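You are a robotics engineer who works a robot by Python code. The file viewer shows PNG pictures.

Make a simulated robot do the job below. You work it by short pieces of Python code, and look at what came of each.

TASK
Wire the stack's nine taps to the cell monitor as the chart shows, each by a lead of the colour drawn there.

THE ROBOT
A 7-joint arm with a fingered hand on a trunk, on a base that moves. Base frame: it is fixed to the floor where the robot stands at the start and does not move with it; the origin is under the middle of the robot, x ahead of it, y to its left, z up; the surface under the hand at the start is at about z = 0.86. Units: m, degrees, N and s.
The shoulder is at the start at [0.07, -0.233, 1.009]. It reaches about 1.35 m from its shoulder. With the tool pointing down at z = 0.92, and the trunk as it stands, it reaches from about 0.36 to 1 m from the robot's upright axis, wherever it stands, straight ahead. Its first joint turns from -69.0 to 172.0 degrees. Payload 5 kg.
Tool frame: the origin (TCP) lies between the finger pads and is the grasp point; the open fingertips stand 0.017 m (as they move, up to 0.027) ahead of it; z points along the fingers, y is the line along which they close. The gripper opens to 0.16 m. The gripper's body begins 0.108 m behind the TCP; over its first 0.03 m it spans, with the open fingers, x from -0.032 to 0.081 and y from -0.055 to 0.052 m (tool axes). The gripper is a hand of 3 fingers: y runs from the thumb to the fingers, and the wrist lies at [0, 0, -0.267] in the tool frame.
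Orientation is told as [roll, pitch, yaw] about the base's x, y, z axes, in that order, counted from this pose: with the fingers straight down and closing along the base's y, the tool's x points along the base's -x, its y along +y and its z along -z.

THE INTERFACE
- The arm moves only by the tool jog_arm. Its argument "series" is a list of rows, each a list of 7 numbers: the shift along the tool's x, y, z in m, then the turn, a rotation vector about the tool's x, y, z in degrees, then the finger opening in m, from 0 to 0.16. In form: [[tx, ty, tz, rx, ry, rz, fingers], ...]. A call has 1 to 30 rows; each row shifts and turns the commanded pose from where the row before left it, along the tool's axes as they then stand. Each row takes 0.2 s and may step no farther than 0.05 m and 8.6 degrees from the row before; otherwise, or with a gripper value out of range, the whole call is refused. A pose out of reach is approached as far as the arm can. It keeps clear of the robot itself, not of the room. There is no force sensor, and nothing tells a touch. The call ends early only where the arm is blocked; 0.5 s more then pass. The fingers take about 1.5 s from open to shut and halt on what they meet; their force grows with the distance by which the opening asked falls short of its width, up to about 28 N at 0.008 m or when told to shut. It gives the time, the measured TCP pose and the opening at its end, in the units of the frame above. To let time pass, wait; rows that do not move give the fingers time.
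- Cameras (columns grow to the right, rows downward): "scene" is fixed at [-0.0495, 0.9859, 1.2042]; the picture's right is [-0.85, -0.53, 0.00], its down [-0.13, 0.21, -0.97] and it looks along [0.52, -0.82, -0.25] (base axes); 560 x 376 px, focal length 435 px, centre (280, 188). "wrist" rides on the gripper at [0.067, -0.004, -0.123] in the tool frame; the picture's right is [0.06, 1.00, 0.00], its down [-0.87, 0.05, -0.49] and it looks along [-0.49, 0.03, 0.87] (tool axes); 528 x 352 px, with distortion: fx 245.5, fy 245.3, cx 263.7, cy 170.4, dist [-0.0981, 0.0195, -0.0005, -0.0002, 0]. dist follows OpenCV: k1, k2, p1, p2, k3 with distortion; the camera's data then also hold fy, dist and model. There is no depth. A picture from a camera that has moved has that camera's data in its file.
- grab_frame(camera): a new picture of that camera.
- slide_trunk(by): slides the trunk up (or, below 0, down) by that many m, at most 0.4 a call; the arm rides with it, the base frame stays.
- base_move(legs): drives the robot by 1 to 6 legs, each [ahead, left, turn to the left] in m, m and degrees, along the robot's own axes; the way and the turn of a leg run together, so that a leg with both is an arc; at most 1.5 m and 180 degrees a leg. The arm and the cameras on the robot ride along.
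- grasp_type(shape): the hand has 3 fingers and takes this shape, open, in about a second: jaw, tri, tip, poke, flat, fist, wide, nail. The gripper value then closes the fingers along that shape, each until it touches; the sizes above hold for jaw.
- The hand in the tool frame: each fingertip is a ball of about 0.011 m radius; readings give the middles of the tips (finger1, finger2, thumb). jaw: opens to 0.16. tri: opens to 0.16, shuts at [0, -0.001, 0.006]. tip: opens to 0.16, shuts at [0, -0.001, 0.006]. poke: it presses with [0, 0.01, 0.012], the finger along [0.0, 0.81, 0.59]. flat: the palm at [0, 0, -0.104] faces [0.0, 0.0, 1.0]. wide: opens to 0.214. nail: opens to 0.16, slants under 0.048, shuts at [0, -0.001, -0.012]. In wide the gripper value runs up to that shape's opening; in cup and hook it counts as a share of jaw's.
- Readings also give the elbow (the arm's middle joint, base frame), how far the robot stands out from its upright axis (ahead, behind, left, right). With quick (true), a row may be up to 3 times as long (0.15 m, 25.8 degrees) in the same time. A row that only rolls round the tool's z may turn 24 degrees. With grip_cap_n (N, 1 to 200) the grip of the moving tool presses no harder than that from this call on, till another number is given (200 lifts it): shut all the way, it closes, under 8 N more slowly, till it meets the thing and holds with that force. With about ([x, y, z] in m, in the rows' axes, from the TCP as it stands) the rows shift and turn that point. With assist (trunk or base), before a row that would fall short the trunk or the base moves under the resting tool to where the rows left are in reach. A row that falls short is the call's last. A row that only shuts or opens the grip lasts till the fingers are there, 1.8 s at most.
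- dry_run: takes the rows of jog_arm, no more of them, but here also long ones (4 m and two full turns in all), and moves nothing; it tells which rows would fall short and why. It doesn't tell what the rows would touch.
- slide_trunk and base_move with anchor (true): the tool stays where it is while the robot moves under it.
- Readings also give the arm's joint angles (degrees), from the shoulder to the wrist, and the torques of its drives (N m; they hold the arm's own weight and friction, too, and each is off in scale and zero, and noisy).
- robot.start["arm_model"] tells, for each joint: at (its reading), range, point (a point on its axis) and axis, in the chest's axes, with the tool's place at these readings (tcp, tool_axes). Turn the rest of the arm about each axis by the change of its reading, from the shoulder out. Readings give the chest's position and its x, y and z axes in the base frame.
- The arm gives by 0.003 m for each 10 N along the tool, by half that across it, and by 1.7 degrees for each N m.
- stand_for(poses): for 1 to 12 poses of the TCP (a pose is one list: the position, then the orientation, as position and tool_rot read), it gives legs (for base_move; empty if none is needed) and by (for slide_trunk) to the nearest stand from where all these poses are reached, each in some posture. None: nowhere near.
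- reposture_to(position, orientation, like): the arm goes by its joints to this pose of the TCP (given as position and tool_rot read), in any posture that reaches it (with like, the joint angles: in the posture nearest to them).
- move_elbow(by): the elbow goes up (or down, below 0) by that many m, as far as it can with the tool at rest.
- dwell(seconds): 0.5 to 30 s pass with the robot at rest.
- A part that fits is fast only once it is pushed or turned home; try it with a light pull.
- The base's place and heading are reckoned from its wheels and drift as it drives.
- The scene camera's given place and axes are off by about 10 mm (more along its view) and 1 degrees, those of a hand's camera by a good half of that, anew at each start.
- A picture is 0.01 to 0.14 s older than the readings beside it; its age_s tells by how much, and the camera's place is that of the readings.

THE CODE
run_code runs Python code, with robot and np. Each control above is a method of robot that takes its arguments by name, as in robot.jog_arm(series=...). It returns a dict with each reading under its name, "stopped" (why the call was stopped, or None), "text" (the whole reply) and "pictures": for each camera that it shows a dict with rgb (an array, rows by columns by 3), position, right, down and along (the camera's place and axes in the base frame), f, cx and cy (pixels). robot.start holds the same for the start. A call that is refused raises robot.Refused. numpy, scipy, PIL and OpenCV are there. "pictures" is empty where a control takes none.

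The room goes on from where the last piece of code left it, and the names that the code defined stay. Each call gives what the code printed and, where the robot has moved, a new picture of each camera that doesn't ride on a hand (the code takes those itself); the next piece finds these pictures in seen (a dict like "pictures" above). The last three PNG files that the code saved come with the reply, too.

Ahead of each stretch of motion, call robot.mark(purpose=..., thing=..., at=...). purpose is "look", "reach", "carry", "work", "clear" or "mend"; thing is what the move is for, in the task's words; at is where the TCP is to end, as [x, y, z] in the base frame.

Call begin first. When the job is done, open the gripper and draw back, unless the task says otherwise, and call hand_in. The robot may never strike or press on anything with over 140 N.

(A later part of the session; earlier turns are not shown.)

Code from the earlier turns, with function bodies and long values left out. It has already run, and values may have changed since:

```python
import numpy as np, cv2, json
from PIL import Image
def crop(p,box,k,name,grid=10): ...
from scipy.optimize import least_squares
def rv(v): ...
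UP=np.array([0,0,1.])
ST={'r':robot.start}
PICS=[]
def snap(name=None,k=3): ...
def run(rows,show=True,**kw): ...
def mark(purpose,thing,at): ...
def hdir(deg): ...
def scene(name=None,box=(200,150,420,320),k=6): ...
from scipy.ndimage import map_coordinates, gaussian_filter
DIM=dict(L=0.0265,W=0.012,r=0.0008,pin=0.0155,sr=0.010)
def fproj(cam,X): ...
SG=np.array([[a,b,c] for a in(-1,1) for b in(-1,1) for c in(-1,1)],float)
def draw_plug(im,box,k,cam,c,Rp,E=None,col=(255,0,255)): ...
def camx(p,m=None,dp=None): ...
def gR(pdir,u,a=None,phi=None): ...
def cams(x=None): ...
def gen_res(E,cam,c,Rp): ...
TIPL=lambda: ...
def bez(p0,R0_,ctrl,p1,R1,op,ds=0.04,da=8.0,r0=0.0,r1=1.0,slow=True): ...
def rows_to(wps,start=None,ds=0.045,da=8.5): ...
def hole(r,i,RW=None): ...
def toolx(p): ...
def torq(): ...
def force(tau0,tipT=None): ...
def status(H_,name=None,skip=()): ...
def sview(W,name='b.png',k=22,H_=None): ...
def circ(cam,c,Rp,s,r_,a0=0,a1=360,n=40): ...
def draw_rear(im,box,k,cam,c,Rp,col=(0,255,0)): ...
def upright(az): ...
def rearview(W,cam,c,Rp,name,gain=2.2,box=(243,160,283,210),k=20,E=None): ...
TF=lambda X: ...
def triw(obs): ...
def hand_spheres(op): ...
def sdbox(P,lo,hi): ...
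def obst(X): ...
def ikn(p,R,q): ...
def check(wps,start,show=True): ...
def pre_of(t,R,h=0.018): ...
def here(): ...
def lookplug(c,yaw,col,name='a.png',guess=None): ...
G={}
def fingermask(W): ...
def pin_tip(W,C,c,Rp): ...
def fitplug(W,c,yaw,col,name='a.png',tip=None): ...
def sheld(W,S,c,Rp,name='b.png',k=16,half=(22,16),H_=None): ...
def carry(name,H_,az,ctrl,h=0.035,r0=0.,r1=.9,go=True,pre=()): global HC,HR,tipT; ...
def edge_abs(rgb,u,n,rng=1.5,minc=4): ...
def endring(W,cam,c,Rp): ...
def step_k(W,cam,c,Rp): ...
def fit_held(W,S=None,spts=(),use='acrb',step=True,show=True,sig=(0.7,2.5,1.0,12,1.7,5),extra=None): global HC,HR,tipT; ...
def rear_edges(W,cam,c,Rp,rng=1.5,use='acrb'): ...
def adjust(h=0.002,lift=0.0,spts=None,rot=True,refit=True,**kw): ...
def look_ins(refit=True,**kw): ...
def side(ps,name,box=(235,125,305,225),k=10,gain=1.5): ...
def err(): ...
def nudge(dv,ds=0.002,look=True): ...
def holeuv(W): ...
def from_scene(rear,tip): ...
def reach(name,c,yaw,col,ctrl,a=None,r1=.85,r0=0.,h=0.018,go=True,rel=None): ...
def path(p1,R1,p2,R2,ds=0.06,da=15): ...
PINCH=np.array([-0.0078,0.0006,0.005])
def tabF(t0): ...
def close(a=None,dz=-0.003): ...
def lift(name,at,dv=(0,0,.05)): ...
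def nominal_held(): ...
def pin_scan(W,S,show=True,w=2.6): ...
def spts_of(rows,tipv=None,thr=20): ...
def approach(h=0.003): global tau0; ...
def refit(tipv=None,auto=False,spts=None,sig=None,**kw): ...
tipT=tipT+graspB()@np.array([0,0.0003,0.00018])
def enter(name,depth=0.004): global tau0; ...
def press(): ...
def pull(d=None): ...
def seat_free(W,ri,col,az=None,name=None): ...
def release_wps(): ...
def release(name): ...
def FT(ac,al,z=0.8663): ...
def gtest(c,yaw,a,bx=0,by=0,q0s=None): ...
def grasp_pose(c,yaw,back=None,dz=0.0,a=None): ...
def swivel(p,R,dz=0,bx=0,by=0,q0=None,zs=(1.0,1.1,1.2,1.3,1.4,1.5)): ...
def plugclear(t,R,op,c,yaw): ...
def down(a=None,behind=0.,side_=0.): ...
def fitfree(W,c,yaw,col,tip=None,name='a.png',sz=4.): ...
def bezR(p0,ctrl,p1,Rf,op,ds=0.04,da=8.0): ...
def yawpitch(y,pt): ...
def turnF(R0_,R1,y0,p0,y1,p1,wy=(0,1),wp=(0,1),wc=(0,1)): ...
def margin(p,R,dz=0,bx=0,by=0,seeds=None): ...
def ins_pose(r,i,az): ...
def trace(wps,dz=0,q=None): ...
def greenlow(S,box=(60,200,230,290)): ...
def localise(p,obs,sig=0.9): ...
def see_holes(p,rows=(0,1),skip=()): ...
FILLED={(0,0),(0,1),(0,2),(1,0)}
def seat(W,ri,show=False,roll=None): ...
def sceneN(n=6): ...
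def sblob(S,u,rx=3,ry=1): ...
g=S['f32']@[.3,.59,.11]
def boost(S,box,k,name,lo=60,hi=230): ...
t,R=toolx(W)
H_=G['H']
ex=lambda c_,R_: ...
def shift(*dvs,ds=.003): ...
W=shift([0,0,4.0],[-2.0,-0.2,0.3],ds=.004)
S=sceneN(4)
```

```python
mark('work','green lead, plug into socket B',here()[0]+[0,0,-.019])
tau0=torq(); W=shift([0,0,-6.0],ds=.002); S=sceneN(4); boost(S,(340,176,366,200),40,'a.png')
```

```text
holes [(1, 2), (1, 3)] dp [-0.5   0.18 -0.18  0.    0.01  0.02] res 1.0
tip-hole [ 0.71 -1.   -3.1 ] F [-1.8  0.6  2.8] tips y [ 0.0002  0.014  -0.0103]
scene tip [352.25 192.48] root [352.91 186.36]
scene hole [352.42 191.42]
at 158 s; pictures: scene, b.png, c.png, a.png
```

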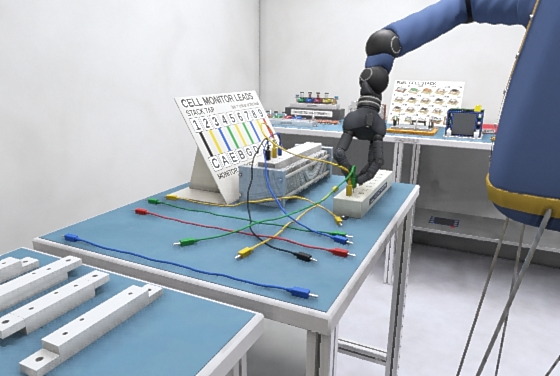

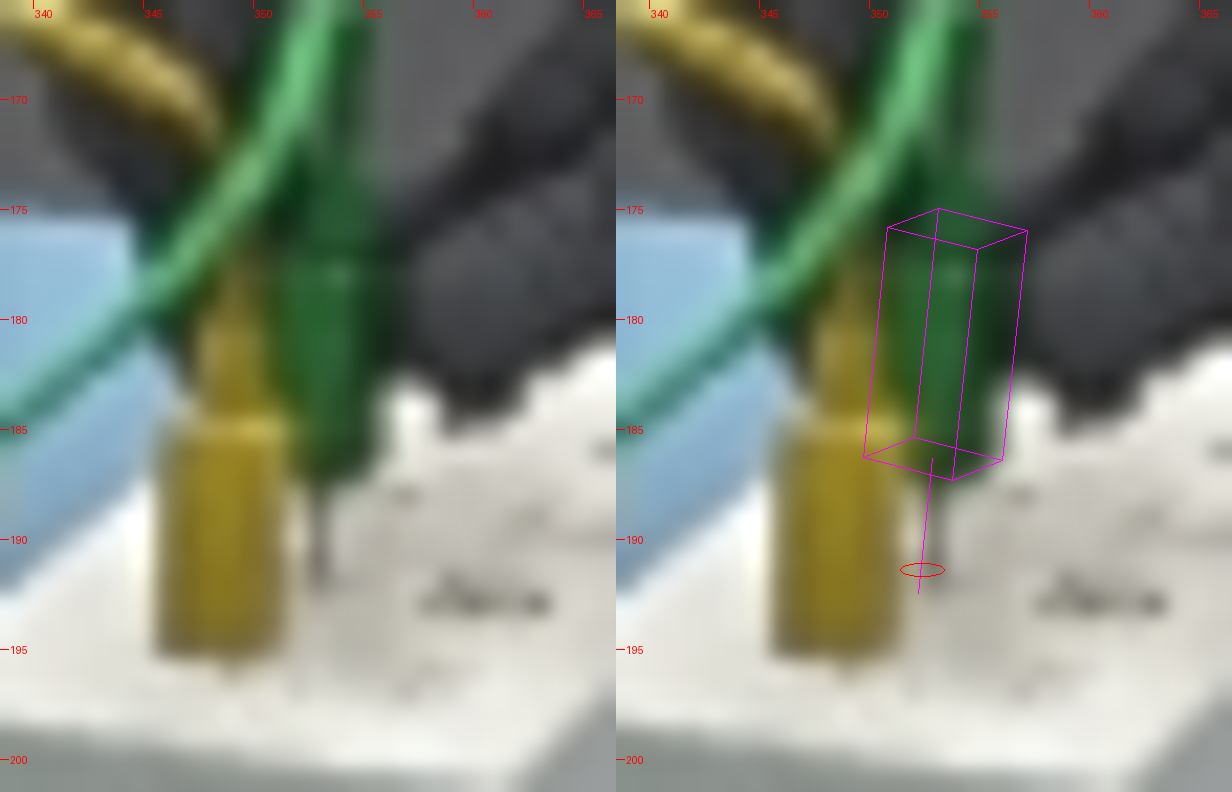

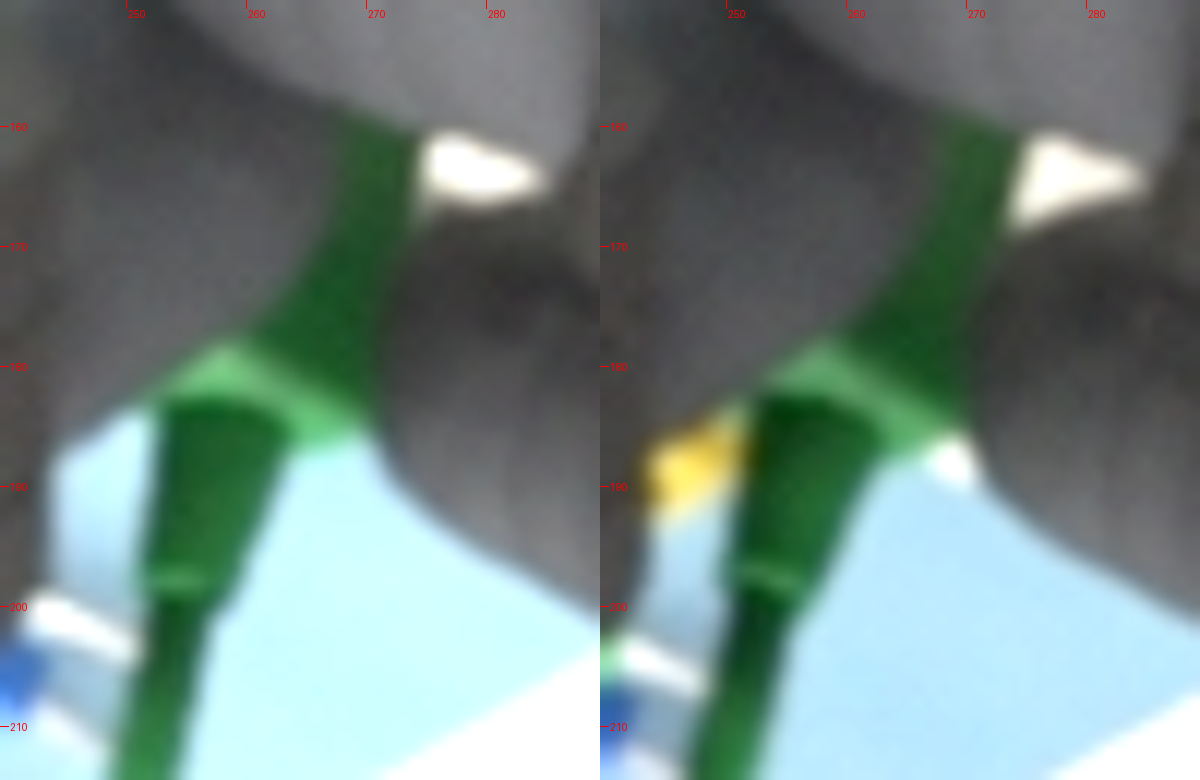

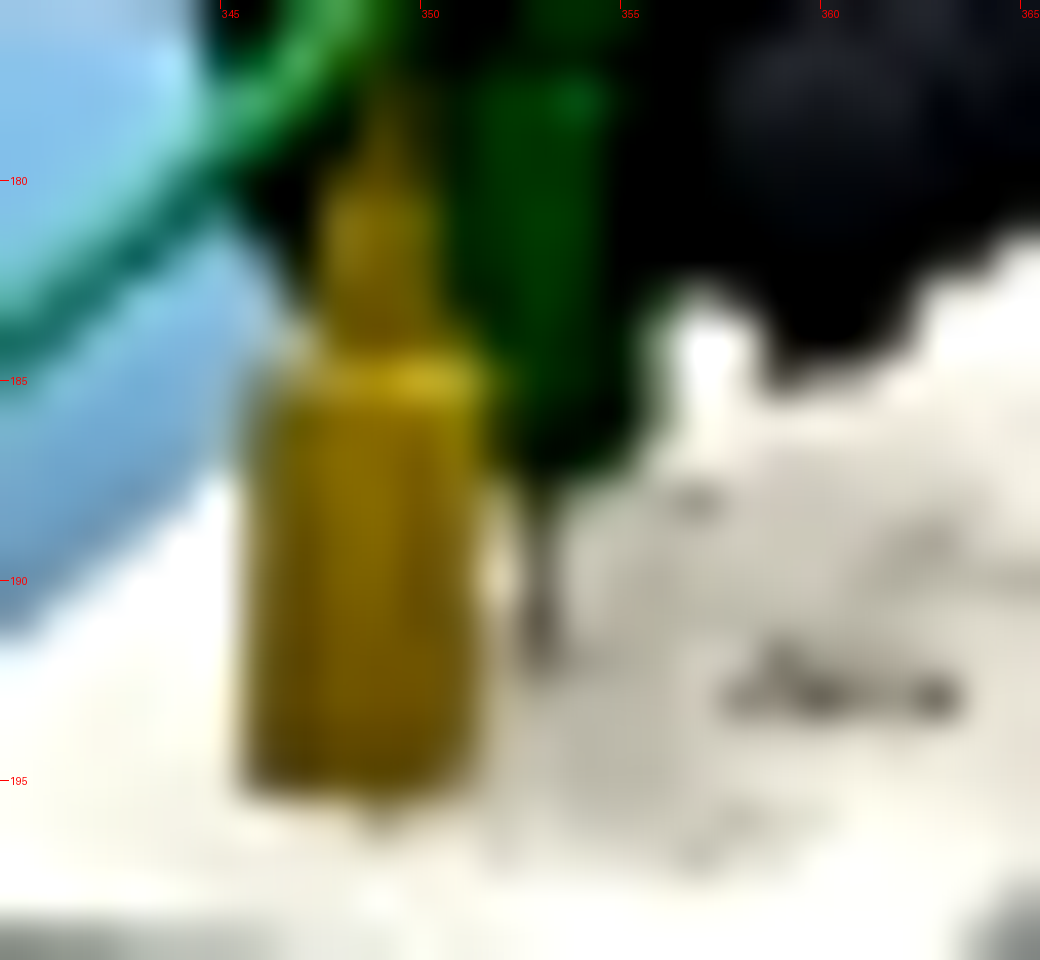

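```python
def press(dx=0.,dy=0.,Ft=19.):
    e=err(); F=force(tau0,tipT)[2]; d=(16+e[2]*1e3)+(Ft-max(F,0))/2.7
    W=nudge([dx,dy,-d],ds=.0035); F=force(tau0,tipT)[2]; s_=seat(W,G['ri']); print('cmd',round(d,1),'seat',s_)
def pull(d=None):
    F=force(tau0,tipT)[2]; W=nudge([0,0,d or (F+4.5)/2.55],ds=.004); print('seat after pull',seat(W,G['ri']))
press(dx=-.7)
```

```text
holes [(1, 3), (1, 4)] dp [ 0.09  0.5  -0.01 -0.01  0.   -0.03] res 0.4
tip-hole [  0.47  -3.35 -17.28] F [-1.5 -3.4 20.2] tips y [-0.0018  0.0079 -0.0082]
scene tip [352.41 197.71] root [353.13 191.66]
scene hole [352.42 191.42]
cmd 18.9 seat [1.81 1.06]
at 160 s; pictures: scene, b.png, c.png
```

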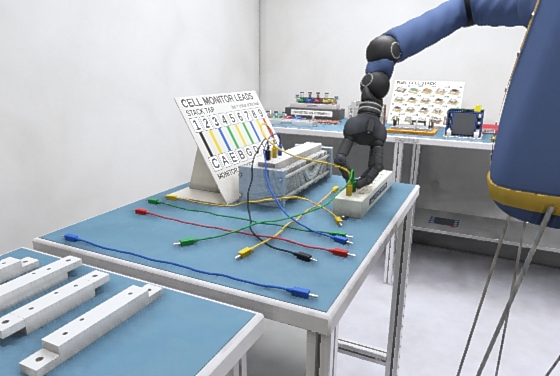

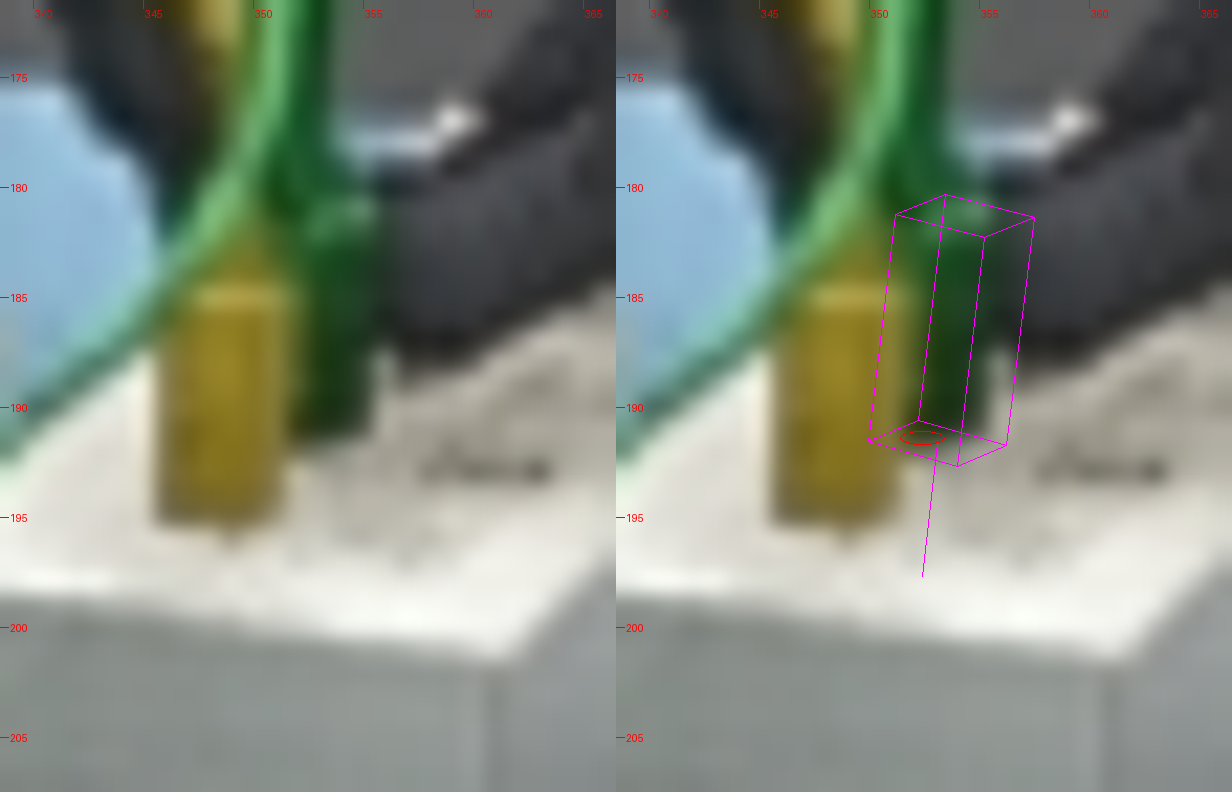

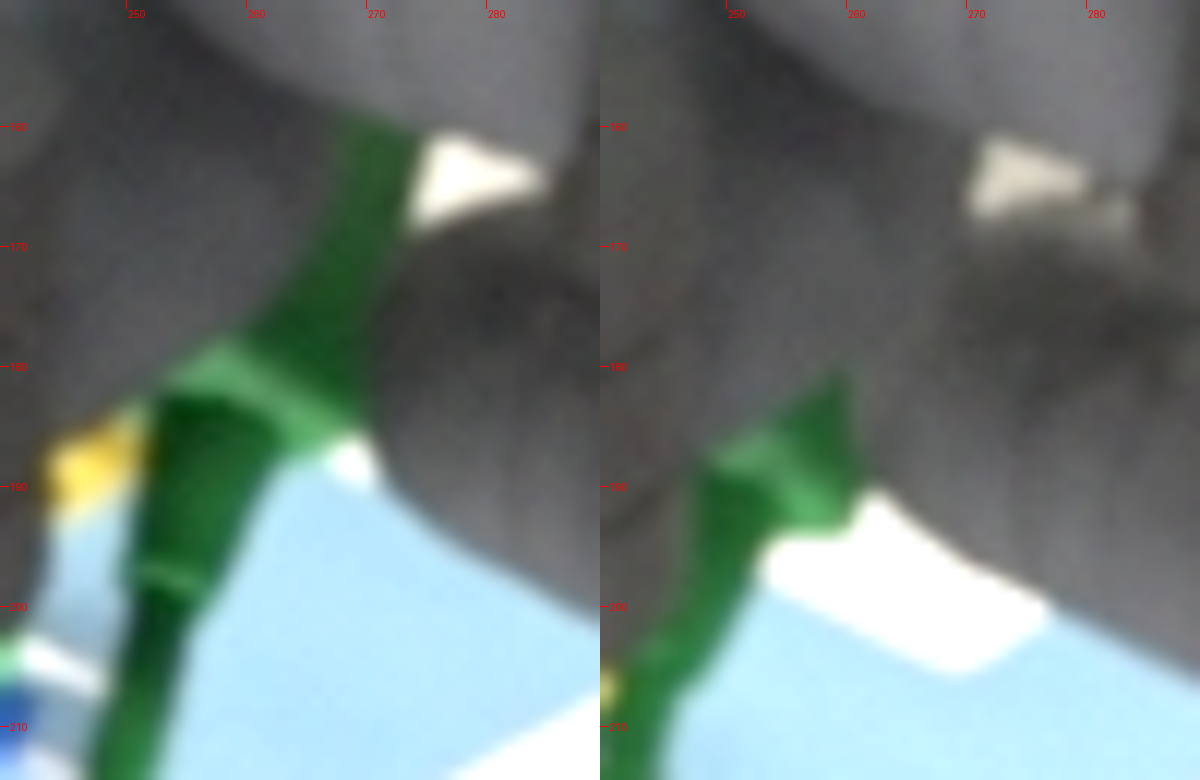

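```python
def release_wps():
    t,R=here(); ud=hdir(G['az']); F=force(tau0,tipT)[2]; t1=t+[0,0,np.clip(F/3000,-.001,.006)]
    return [(t1,R,0.019)]*(2 if F>6 else 1)+bez(t1,R,[t1+ud*0.016+[0,0,.008]],t1+ud*0.028+[0,0,.05],R,0.019,ds=0.03,slow=False)
FILLED.add((1,1))
W=release('green lead, plug in socket B'); S=sceneN(4); boost(S,(338,168,366,200),32,'b.png',20,250)
def plugshot(W,ri,name='c.png',k=14,half=(30,36),az=None):
    C=camx(W); u=fproj(C,hole(*ri)+[0,0,.015])[0].round().astype(int); box=(u[0]-half[0],u[1]-half[1],u[0]+half[0],u[1]+half[1]); im=crop(W,box,k,None,grid=10); im2=im.copy()
    draw_plug(im2,np.array(box),k,C,hole(*ri)+[0,0,.0135],upright(G['az'] if az is None else az)); o=Image.new('RGB',(im.width*2,im.height)); o.paste(im,(0,0)); o.paste(im2,(im.width,0)); o.save(name)
plugshot(W,(1,1),k=12)
```

```text
holes [(1, 2), (1, 3), (1, 4)] dp [ 0.52 -0.24  0.34 -0.01  0.   -0.02] res 1.4
at 161 s; pictures: scene, a.png, b.png, c.png
```

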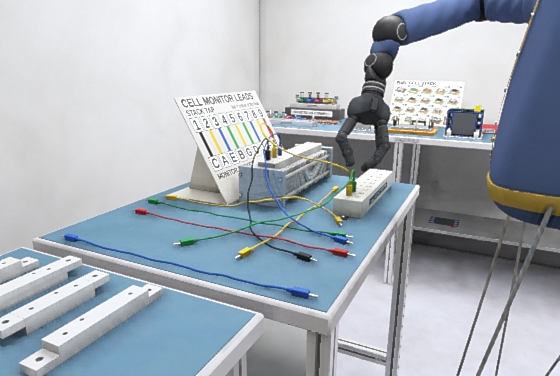

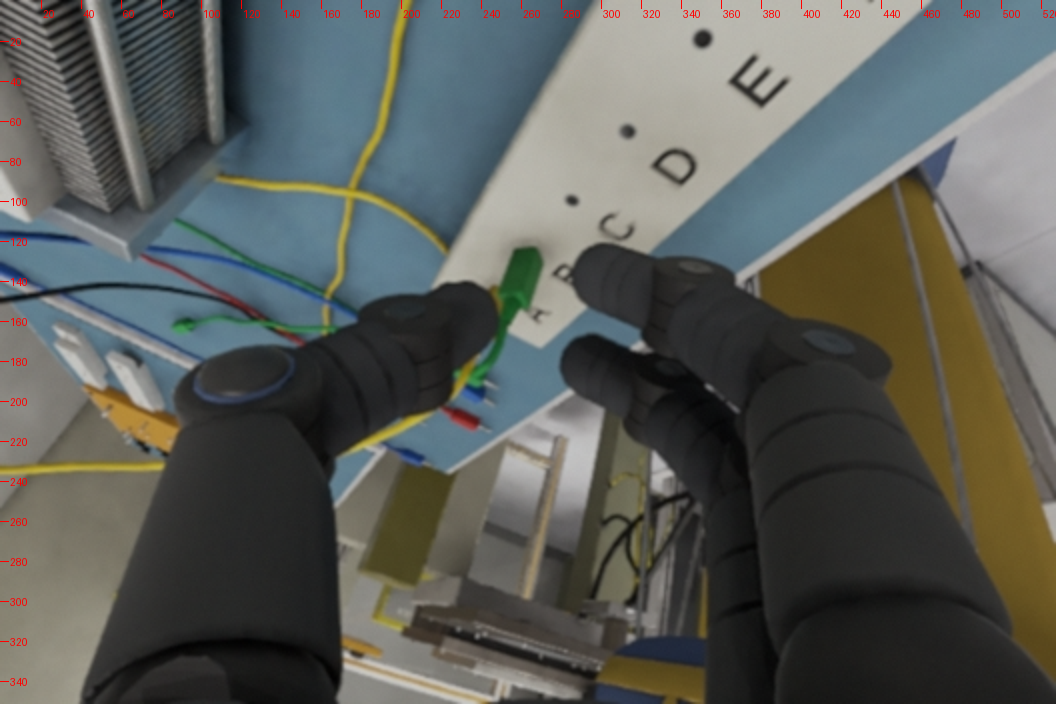

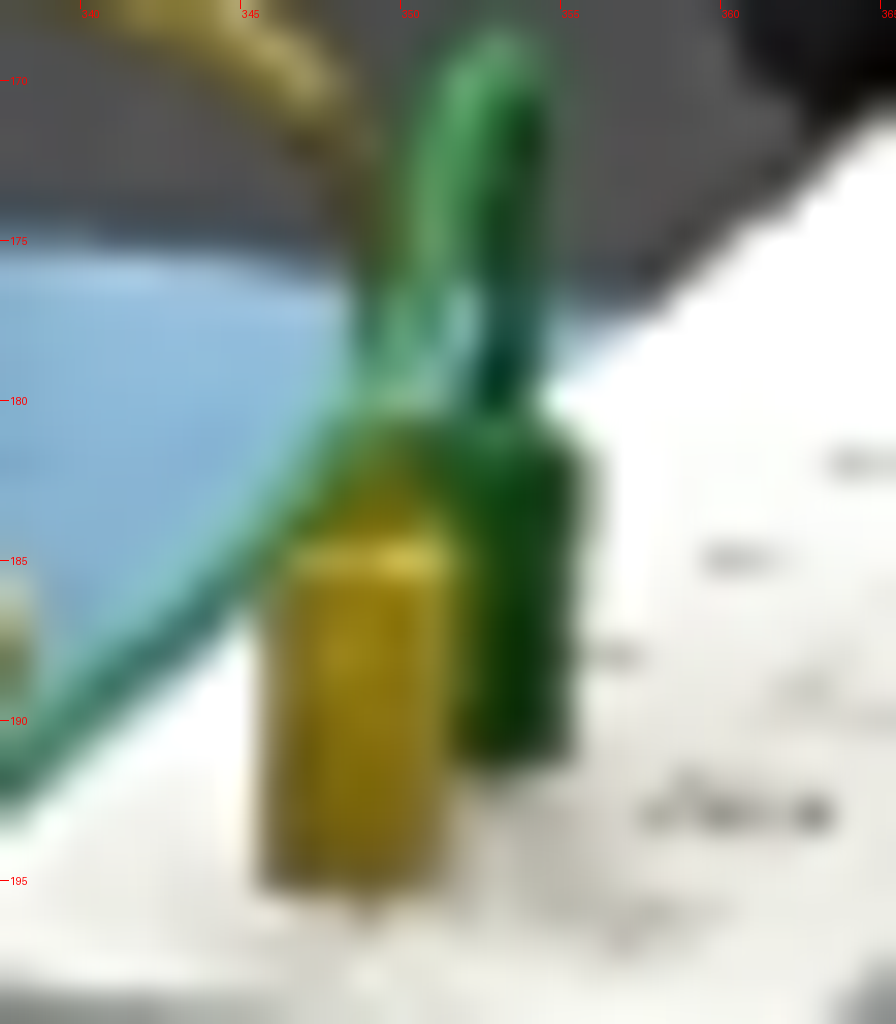

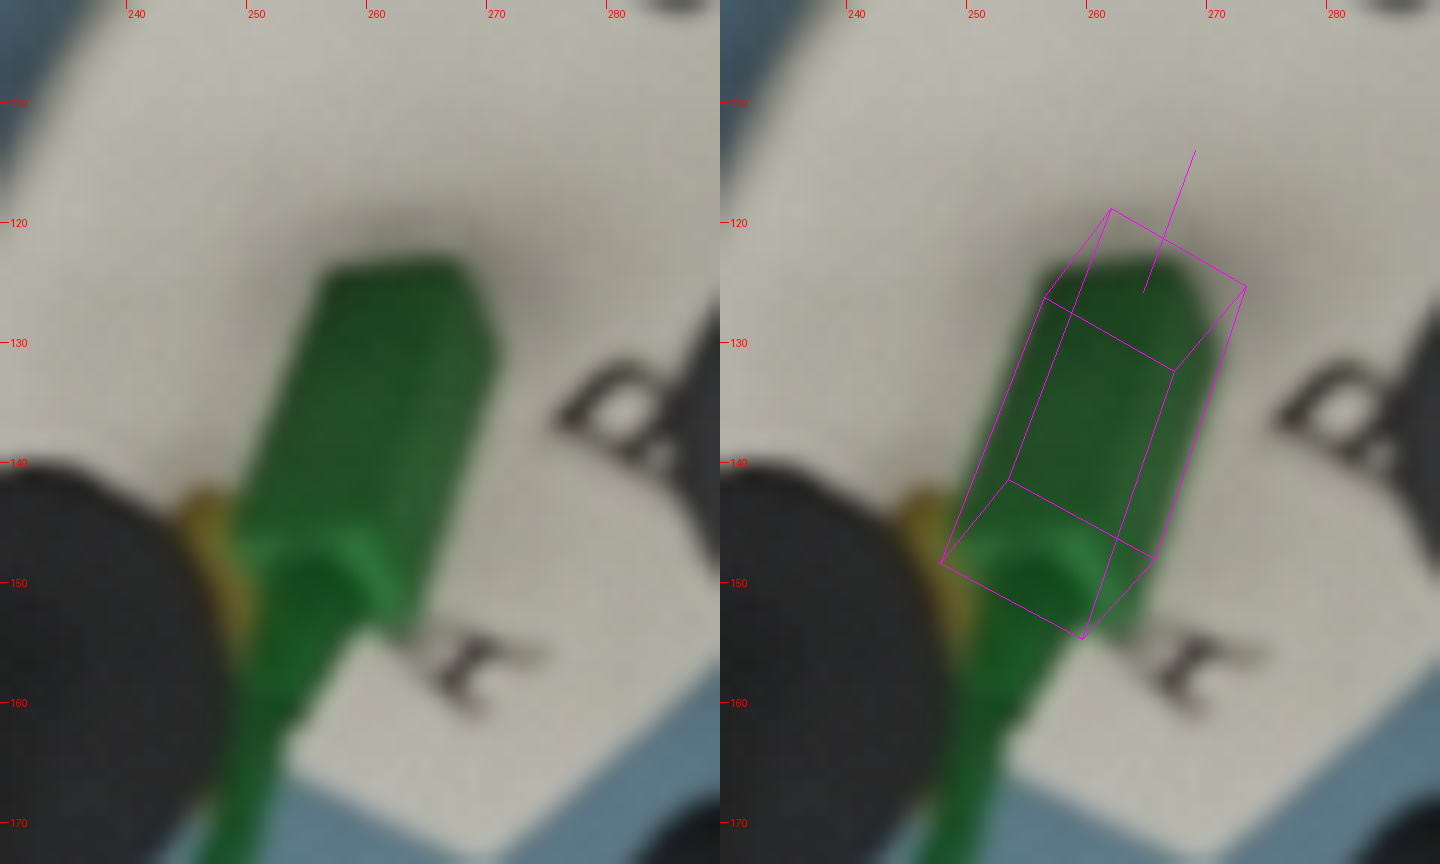

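```python
from scipy.spatial import ConvexHull
def seat_sil(W,ri,name=None,k=12,rolls=range(0,90,15)):
    C=camx(W); H_=hole(*ri); g=W['rgb'].astype(float).min(2); h=np.array([DIM['L'],DIM['W'],DIM['W']])/2-DIM['r']; best=None
    def st(x):
        Rt=rv(np.radians([x[2],x[3],0])); return H_+Rt@[0,0,.0135+x[0]/1e3],Rt@upright(x[1])
    for r0 in rolls:
        x=np.array([0,r0,0,0.])
        for rng in (3,2,1.5):
            c_,Rp=st(x); X=SG*h; U=fproj(C,c_+X@Rp.T); hv=ConvexHull(U).vertices; E=[]; pxm=245/((c_-C[0])@C[1][:,2]); m0=U.mean(0)
            for i,j in zip(hv,np.roll(hv,-1)):
                if X[i,0]<0 and X[j,0]<0: continue
                d=U[j]-U[i]; L=np.linalg.norm(d); n=np.array([d[1],-d[0]])/L; n*=np.sign(n@(U[i]-m0))
                for s in np.arange(1,L-.9,1.2)/L:
                    u=U[i]+s*d+n*DIM['r']*pxm; o_=map_coordinates(g,(u+3.5*n)[::-1,None],order=1)[0]
                    if o_<105: continue
                    m=edge_abs(np.dstack([g]*3),u,n,rng,8)
                    if m is not None: E.append(np.r_[X[i]+s*(X[j]-X[i]),DIM['r'],m,n])
            if len(E)<8: break
            E=np.array(E); o=least_squares(lambda y:np.r_[gen_res(E,C,*st(y[:4]))+y[4],y[2:4]/4,y[4]/1.],np.r_[x,0],loss='soft_l1',f_scale=.3); x=o.x[:4]
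        else:
            sc=np.sqrt(np.mean(o.fun**2))+3/len(E)
            if best is None or sc<best[0]: best=(sc,o.x.copy(),E)
    sc,y,E=best; print(ri,'z %.2f roll %.0f tilt %.1f %.1f bias %.2f'%tuple(y),'n',len(E),'score',round(sc,2))
    if name:
        u=fproj(C,H_+[0,0,.015])[0].round().astype(int); box=np.array((u[0]-26,u[1]-30,u[0]+26,u[1]+30)); im=crop(W,tuple(box),k,None,grid=10); draw_plug(im,box,k,C,*st(y[:4]),E[:,1:]); im.save(name)
    return y
seat_sil(W,(1,1),'a.png')
for p in PICS:
    if p['op']>.0155 and p is not W:
        t_=p['tcp'][0]
        for ri in [(0,0),(0,1),(0,2),(1,0)]:
            if np.linalg.norm(t_-hole(*ri)-[-.01,-.04,.07])<.028:
                if 'dp' not in p: localise(p,see_holes(p))
                print(p['id'],end=' '); seat_sil(p,ri,'b.png' if ri==(0,2) else 'c.png' if ri==(1,0) else None)
```

```text
(1, 1) z 1.61 roll 54 tilt -0.2 -0.0 bias -0.24 n 46 score 0.15
Traceback (most recent call last):
  File "code119", line 29, in <module>
    if p['op']>.0155 and p is not W:
       ~^^^^^^
KeyError: 'op'
at 161 s; pictures: a.png
```

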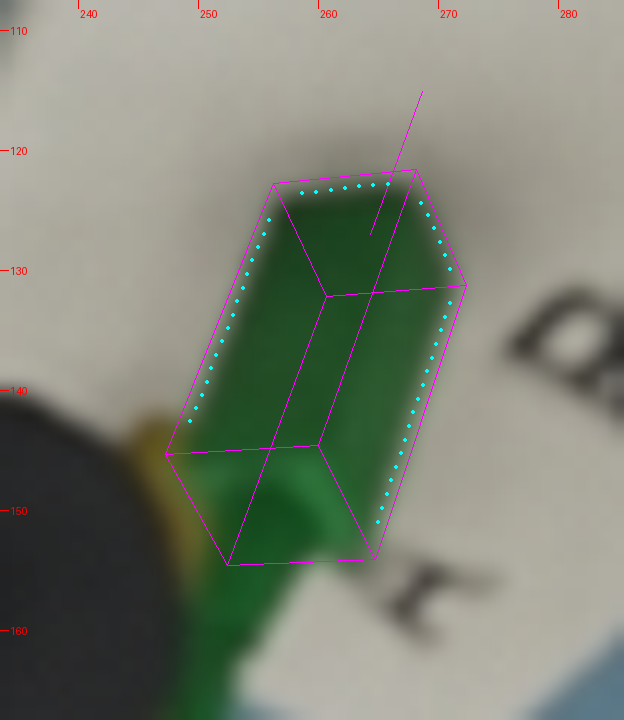

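```python
for p in PICS:
    if p.get('op',0)>.0155 and p is not W:
        t_=p['tcp'][0]
        for ri in [(0,0),(0,1),(0,2),(1,0)]:
            if np.linalg.norm(t_-hole(*ri)-[-.01,-.04,.07])<.028:
                if 'dp' not in p: localise(p,see_holes(p))
                print(p['id'],p['dp'][:3].round(1),end=' '); seat_sil(p,ri,'b.png' if ri==(0,2) else 'c.png' if ri==(1,0) else None)
for rr,i,_,u in see_holes(W): print(i,(u-fproj(camx(W),hole(rr,i))[0]).round(2))
```

```text
34 [-0.2  1.1  0.7] (0, 0) z 0.21 roll 55 tilt -0.5 -1.0 bias -0.28 n 42 score 0.18
47 [-1.1  0.2 -0.5] (0, 1) z -0.34 roll 58 tilt -0.3 1.1 bias -0.20 n 46 score 0.26
holes [(0, 3)] dp [-1.04  0.15 -0.35  0.    0.02 -0.01] res 0.3
48 [-1.   0.2 -0.4] (0, 1) z -0.17 roll 58 tilt -0.2 1.3 bias -0.17 n 46 score 0.28
holes [(0, 3), (0, 4), (1, 2)] dp [-1.42  1.38 -0.1  -0.01 -0.02  0.05] res 0.4
59 [-1.4  1.4 -0.1] (0, 2) z 0.08 roll 44 tilt -0.1 1.5 bias -0.26 n 46 score 0.22
2 [-0.1   0.06]
3 [ 0.21 -0.04]
4 [-0.12 -0.01]
at 161 s; pictures: b.png
```

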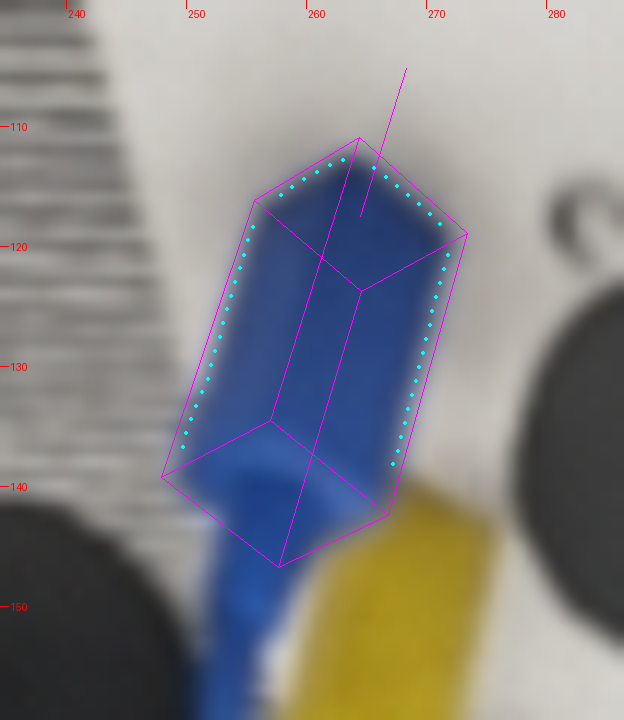

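```python
FILLED0=set(FILLED); FILLED.clear()
for p in PICS:
    if 'tcp' not in p or p['id']<12: continue
    C=camx(p); X=hole(1,0)+[0,0,.01]; Y=(X-C[0])@C[1]
    if Y[2]<.05 or np.linalg.norm(Y)>.32: continue
    u=fproj(C,X)[0]
    if not(20<u[0]<505 and 20<u[1]<330): continue
    if fingermask(p)[int(u[1])-6:int(u[1])+7,int(u[0])-6:int(u[0])+7].mean()>.3: continue
    px=p['rgb'][int(u[1]),int(u[0])]
    if not px[0]>px[2]+40: continue
    p2=dict(p); p2.pop('dp',None); ob=[o for o in see_holes(p2,rows=(1,)) if o[1]>0]
    if not ob: continue
    print(p['id'],u.round(),end=' '); localise(p2,ob,2.)
    try: seat_sil(p2,(1,0),'a.png')
    except Exception as e: print(e)
FILLED.update(FILLED0)
```

```text
19 [274. 108.] holes [(1, 1), (1, 2)] dp [-0.4   1.04  0.12  0.    0.    0.01] res 0.3
(1, 0) z -0.10 roll 91 tilt -0.5 0.6 bias -0.06 n 37 score 0.18
at 161 s; pictures: a.png
```

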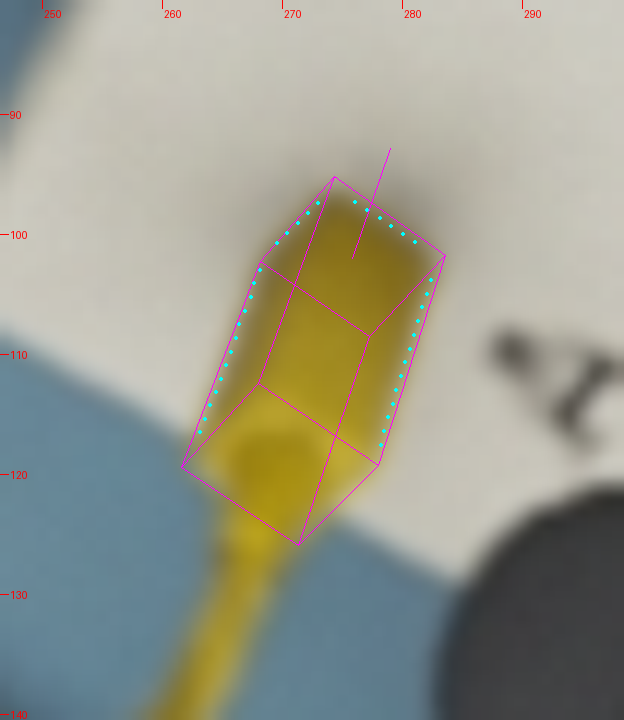

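```python
def regrip_pose(ri,az,zoff=0.,a=20.,below=.007,uo=0.0005):
    R=gR(-UP,hdir(az),a); X=hole(*ri)+[0,0,zoff+.027-below]+hdir(az)*uo; return X-R@PINCH,R
PICS.append(W); t,R=here(); azr=-96.; pr,Rr=regrip_pose((1,1),azr,.0016)
w=bez(t,R,[pr+hdir(azr)*.012+[0,0,.016]],pr,Rr,.019,ds=.014,da=5,r1=.7); check(w,(t,R)); d=robot.dry_run(series=rows_to(w+[(pr-[0,0,.01],Rr,.019)],start=(t,R)))['text']; print(len(w),d)
if 'every row' in d:
    mark('mend','green lead, plug in socket B not home',pr); run(rows_to(w,start=(t,R))); W=snap('a.png',2); localise(W,see_holes(W)); t,R=toolx(W); print('err',((t-pr)*1e3).round(1)); crop(W,(230,125,310,215),10,'c.png',grid=10); S=sceneN(3); boost(S,(336,166,372,200),28,'b.png',10,230)
```

```text
{'stack': (0.09, 'thP'), 'mon': (0.0, 'f1'), 'chart': (0.254, 'thP'), 'table': (0.045, 'f1')} ik 0.0 [  97.   55. -109.  139.  -58.   -6.  -31.]
6 every row is in reach
fingertips at the last pose, as now bent (base frame): [[0.334, -0.008, 0.905], [0.325, 0.018, 0.916], [0.368, 0.018, 0.918]]
t 163.0 stop None p [0.3478, 0.0105, 0.9305] rot [-9.2, -17.6, 112.6] op 0.0191 q [107.6, 52.8, -122.3, 140.1, -50.4, -6.0, -30.4]
holes [(1, 3)] dp [ 0.02  0.47  0.49 -0.    0.   -0.01] res 0.1
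err [ 0.8 -0.7  2.1]
at 163 s; pictures: scene, a.png, c.png, b.png
```

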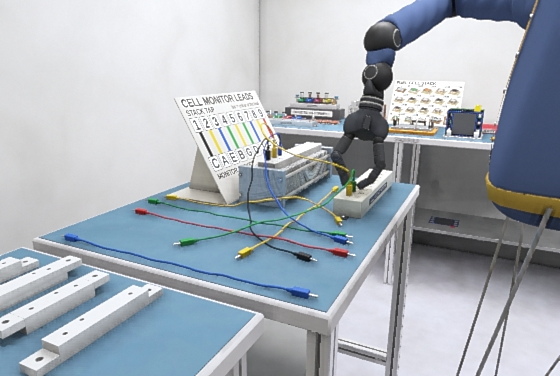

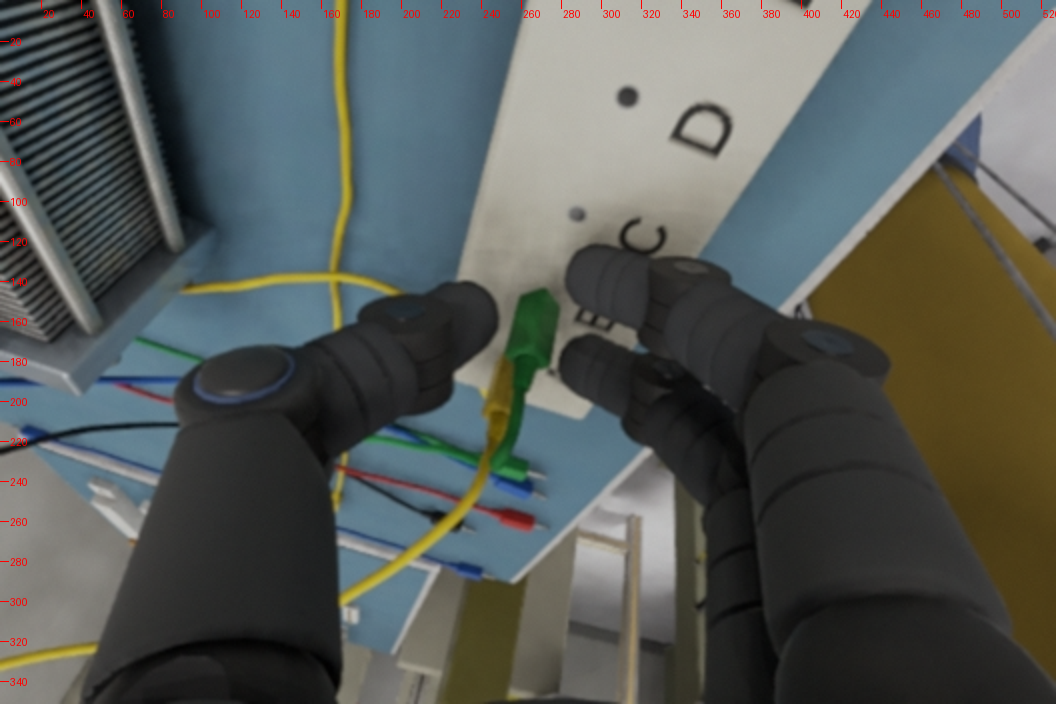

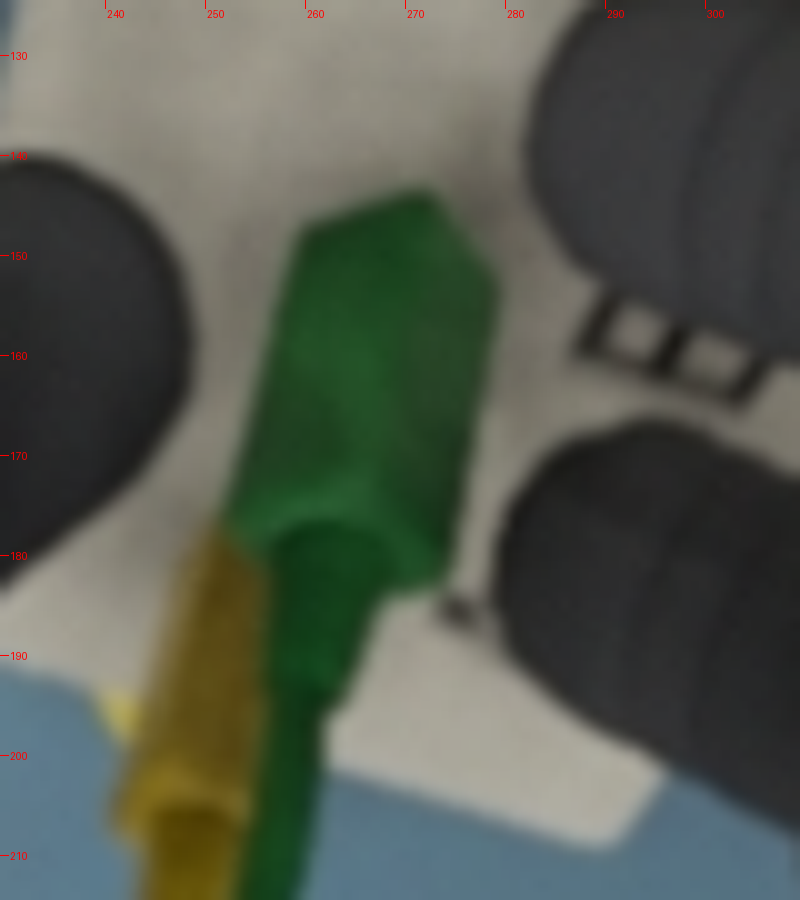

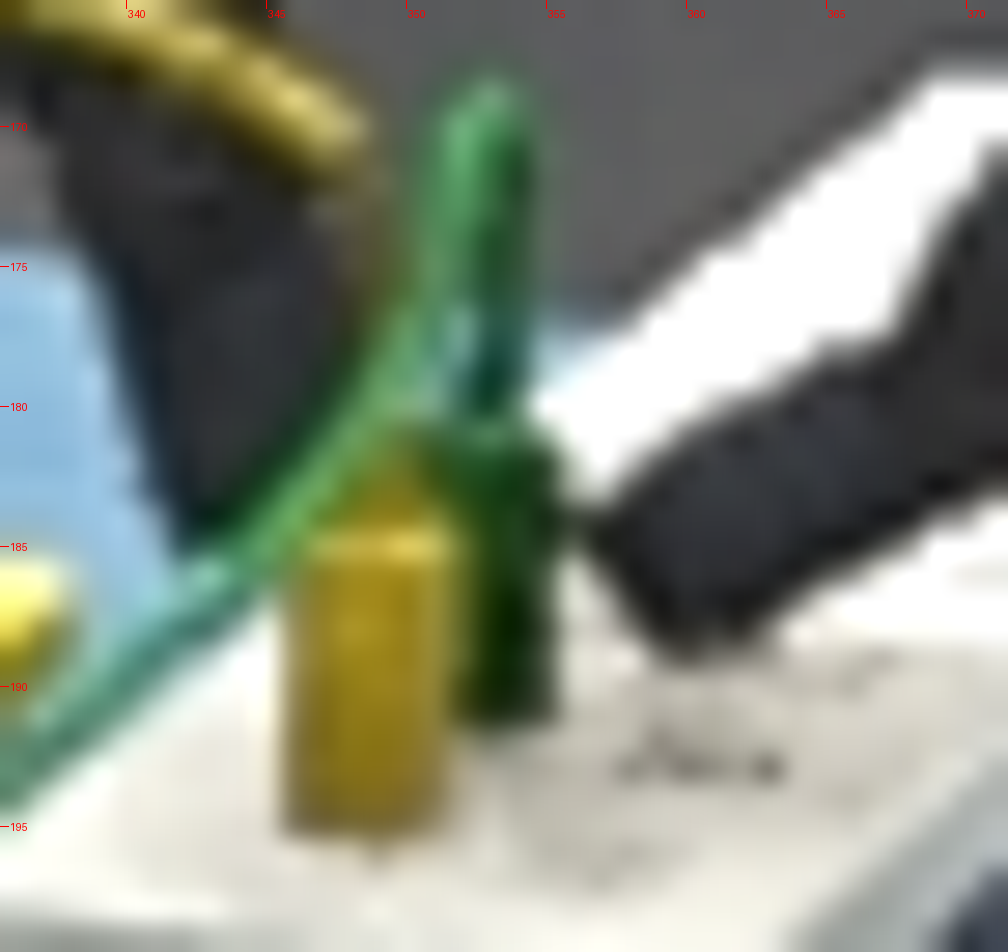

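```python
t,R=here(); t1=t+np.array([-.8,.5,-1.2])/1e3
run(rows_to([(t1,R,.019),(t1,R,0.),(t1,R,0.)],start=(t,R)),False); tau0=torq(); W=snap(); localise(W,see_holes(W)); t,R=toolx(W); Wg=W
G['az']=azr; HC=R.T@(hole(1,1)+[0,0,.0135+.0016]-t); HR=R.T@upright(azr); tipT=HC+HR@TIPL(); G['Wa']=W; print(np.ravel(ST['r']['fingertips']))
mark('work','green lead, plug into socket B',t-[0,0,.0016])
W=nudge([0,0,-8.5],ds=.003)
```

```text
holes [(1, 2), (1, 3)] dp [-0.18  0.42 -0.99 -0.    0.   -0.01] res 0.6
[ 0.0152  0.0017  0.0005 -0.0153  0.0148  0.0061  0.0008 -0.0096  0.0025]
holes [(1, 2), (1, 3)] dp [ 0.72  0.17 -0.1  -0.    0.   -0.  ] res 0.2
tip-hole [  0.55   0.5  -17.85] F [ 0.9  0.5 16.4] tips y [ 0.0005  0.0148 -0.0089]
scene tip [351.76 198.3 ] root [352.13 192.14]
scene hole [352.42 191.42]
at 165 s; pictures: scene, b.png, c.png
```

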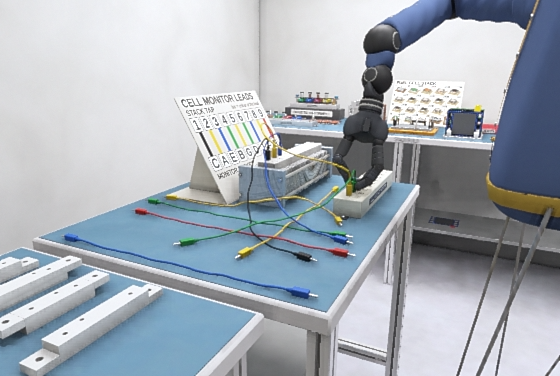

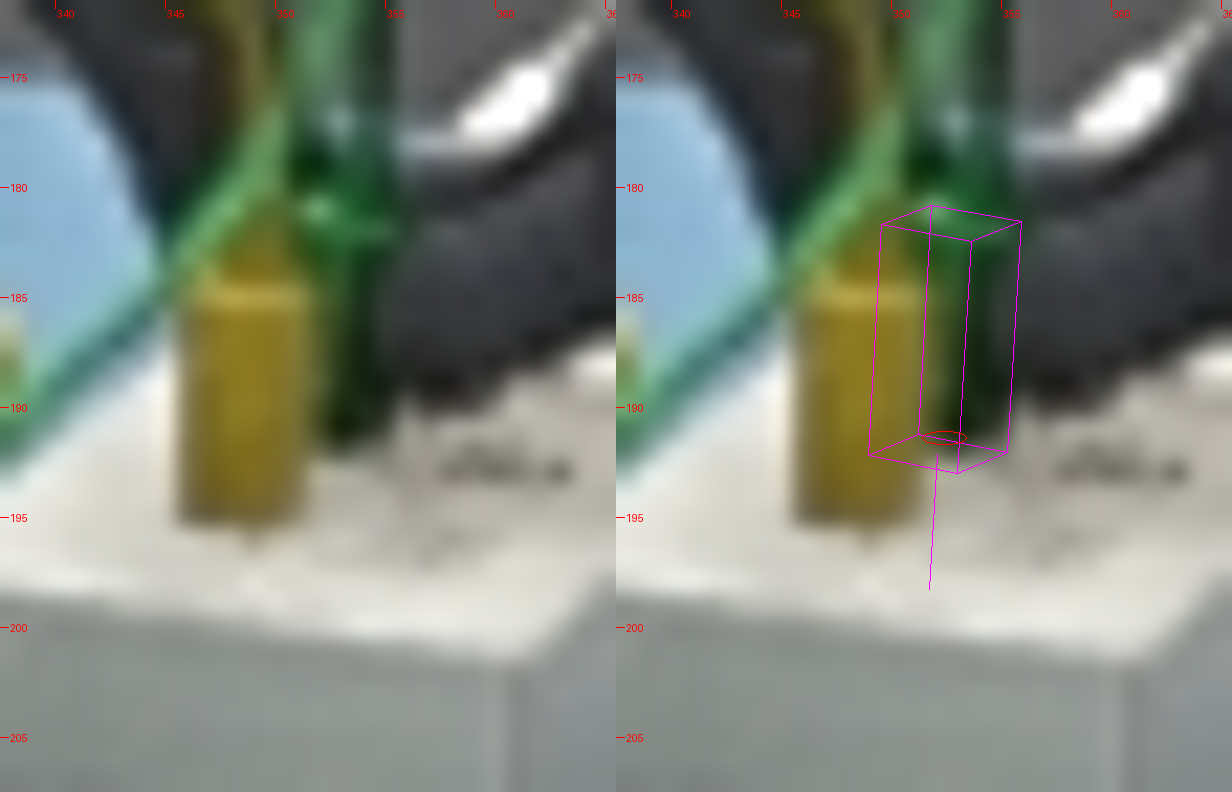

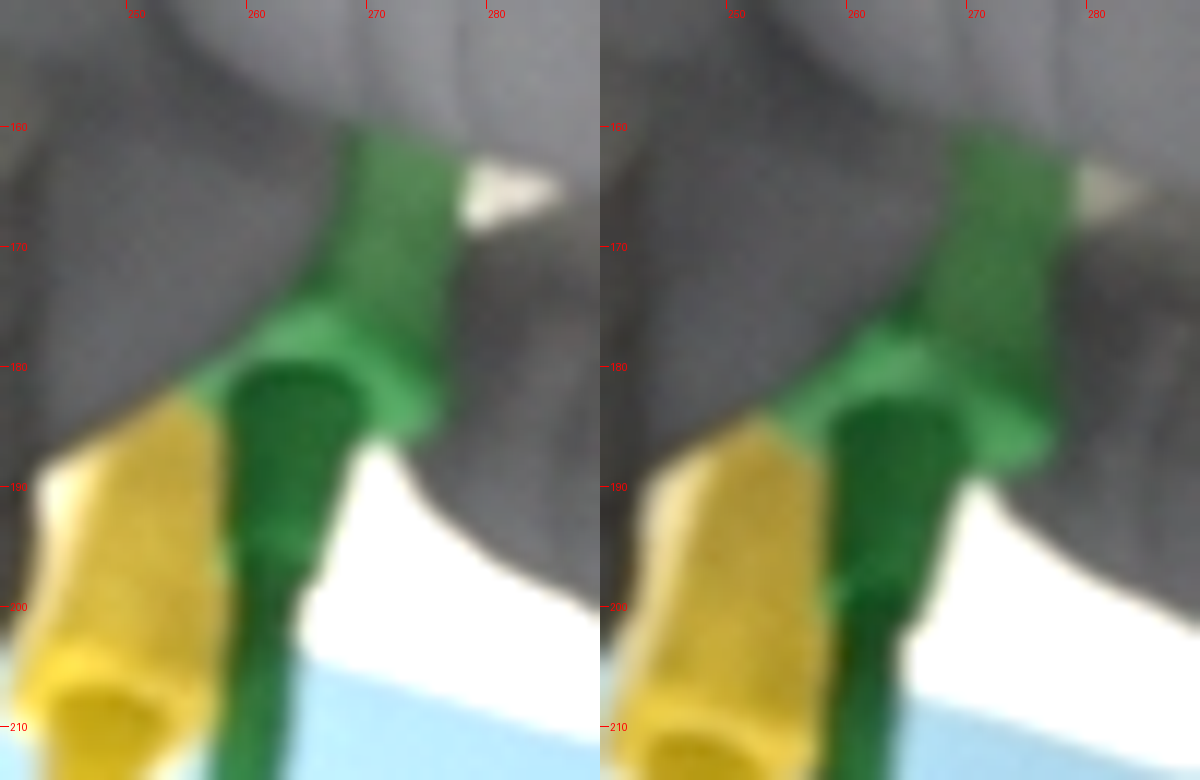

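```python
print('before',seat(Wg,(1,1)),'now',seat(W,(1,1)))
def seat2(W,ri,show=None):
    C=camx(W); t,R=toolx(W); u=R@HR[:,2]; az=np.degrees(np.arctan2(u[1],u[0])); c0=hole(*ri)+[0,0,.0135]; x=np.zeros(2); Rp=upright(az)
    for rng in (3,2,1.5):
        c_=c0+[0,0,x[0]/1e3]+Rp[:,1]*x[1]/1e3; E=rear_edges(W,C,c_,Rp,rng,'ac')
        x=least_squares(lambda x:gen_res(E,C,c0+[0,0,x[0]/1e3]+Rp[:,1]*x[1]/1e3,Rp),x,loss='soft_l1',f_scale=.3).x
    if show: rearview(W,C,c0+[0,0,x[0]/1e3]+Rp[:,1]*x[1]/1e3,Rp,show,2.0,E=E)
    return x.round(2)
print(seat2(Wg,(1,1),'a.png'),seat2(W,(1,1),'c.png'))
S=sceneN(6); g=S['f32']@[.3,.59,.11]; print(g[178:196,350:357].round())
```

```text
before [ 1.96 -1.95] now [ 0.54 -2.03]
[ 1.56 -1.95] [ 0.37 -2.02]
[[121.  63.  56.  98.  72.  81. 143.]
 [107.  43.  32.  62.  65.  59.  96.]
 [111.  58.  65.  64.  60.  48.  65.]
 [ 93.  97. 135.  91.  60.  51.  51.]
 [ 95.  75.  85.  87.  82.  77.  57.]
 [101.  71.  59.  70.  48.  49.  61.]
 [106.  98.  72.  66.  39.  50.  61.]
 [149. 136.  91.  66.  41.  54.  55.]
 [119. 119.  84.  58.  36.  54.  55.]
 [114. 116.  84.  51.  31.  49.  46.]
 [113. 113.  85.  47.  27.  38.  39.]
 [112. 110.  88.  47.  29.  29.  45.]
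 [112. 104.  71.  35.  38.  43.  94.]
 [105. 103.  68.  30.  41.  71. 143.]
 [105. 107. 100.  78. 101. 118. 152.]
 [104. 117. 165. 166. 159. 144. 146.]
 [103. 122. 165. 171. 173. 172. 156.]
 [111. 137. 172. 180. 182. 180. 167.]]
at 165 s; pictures: a.png, c.png
```

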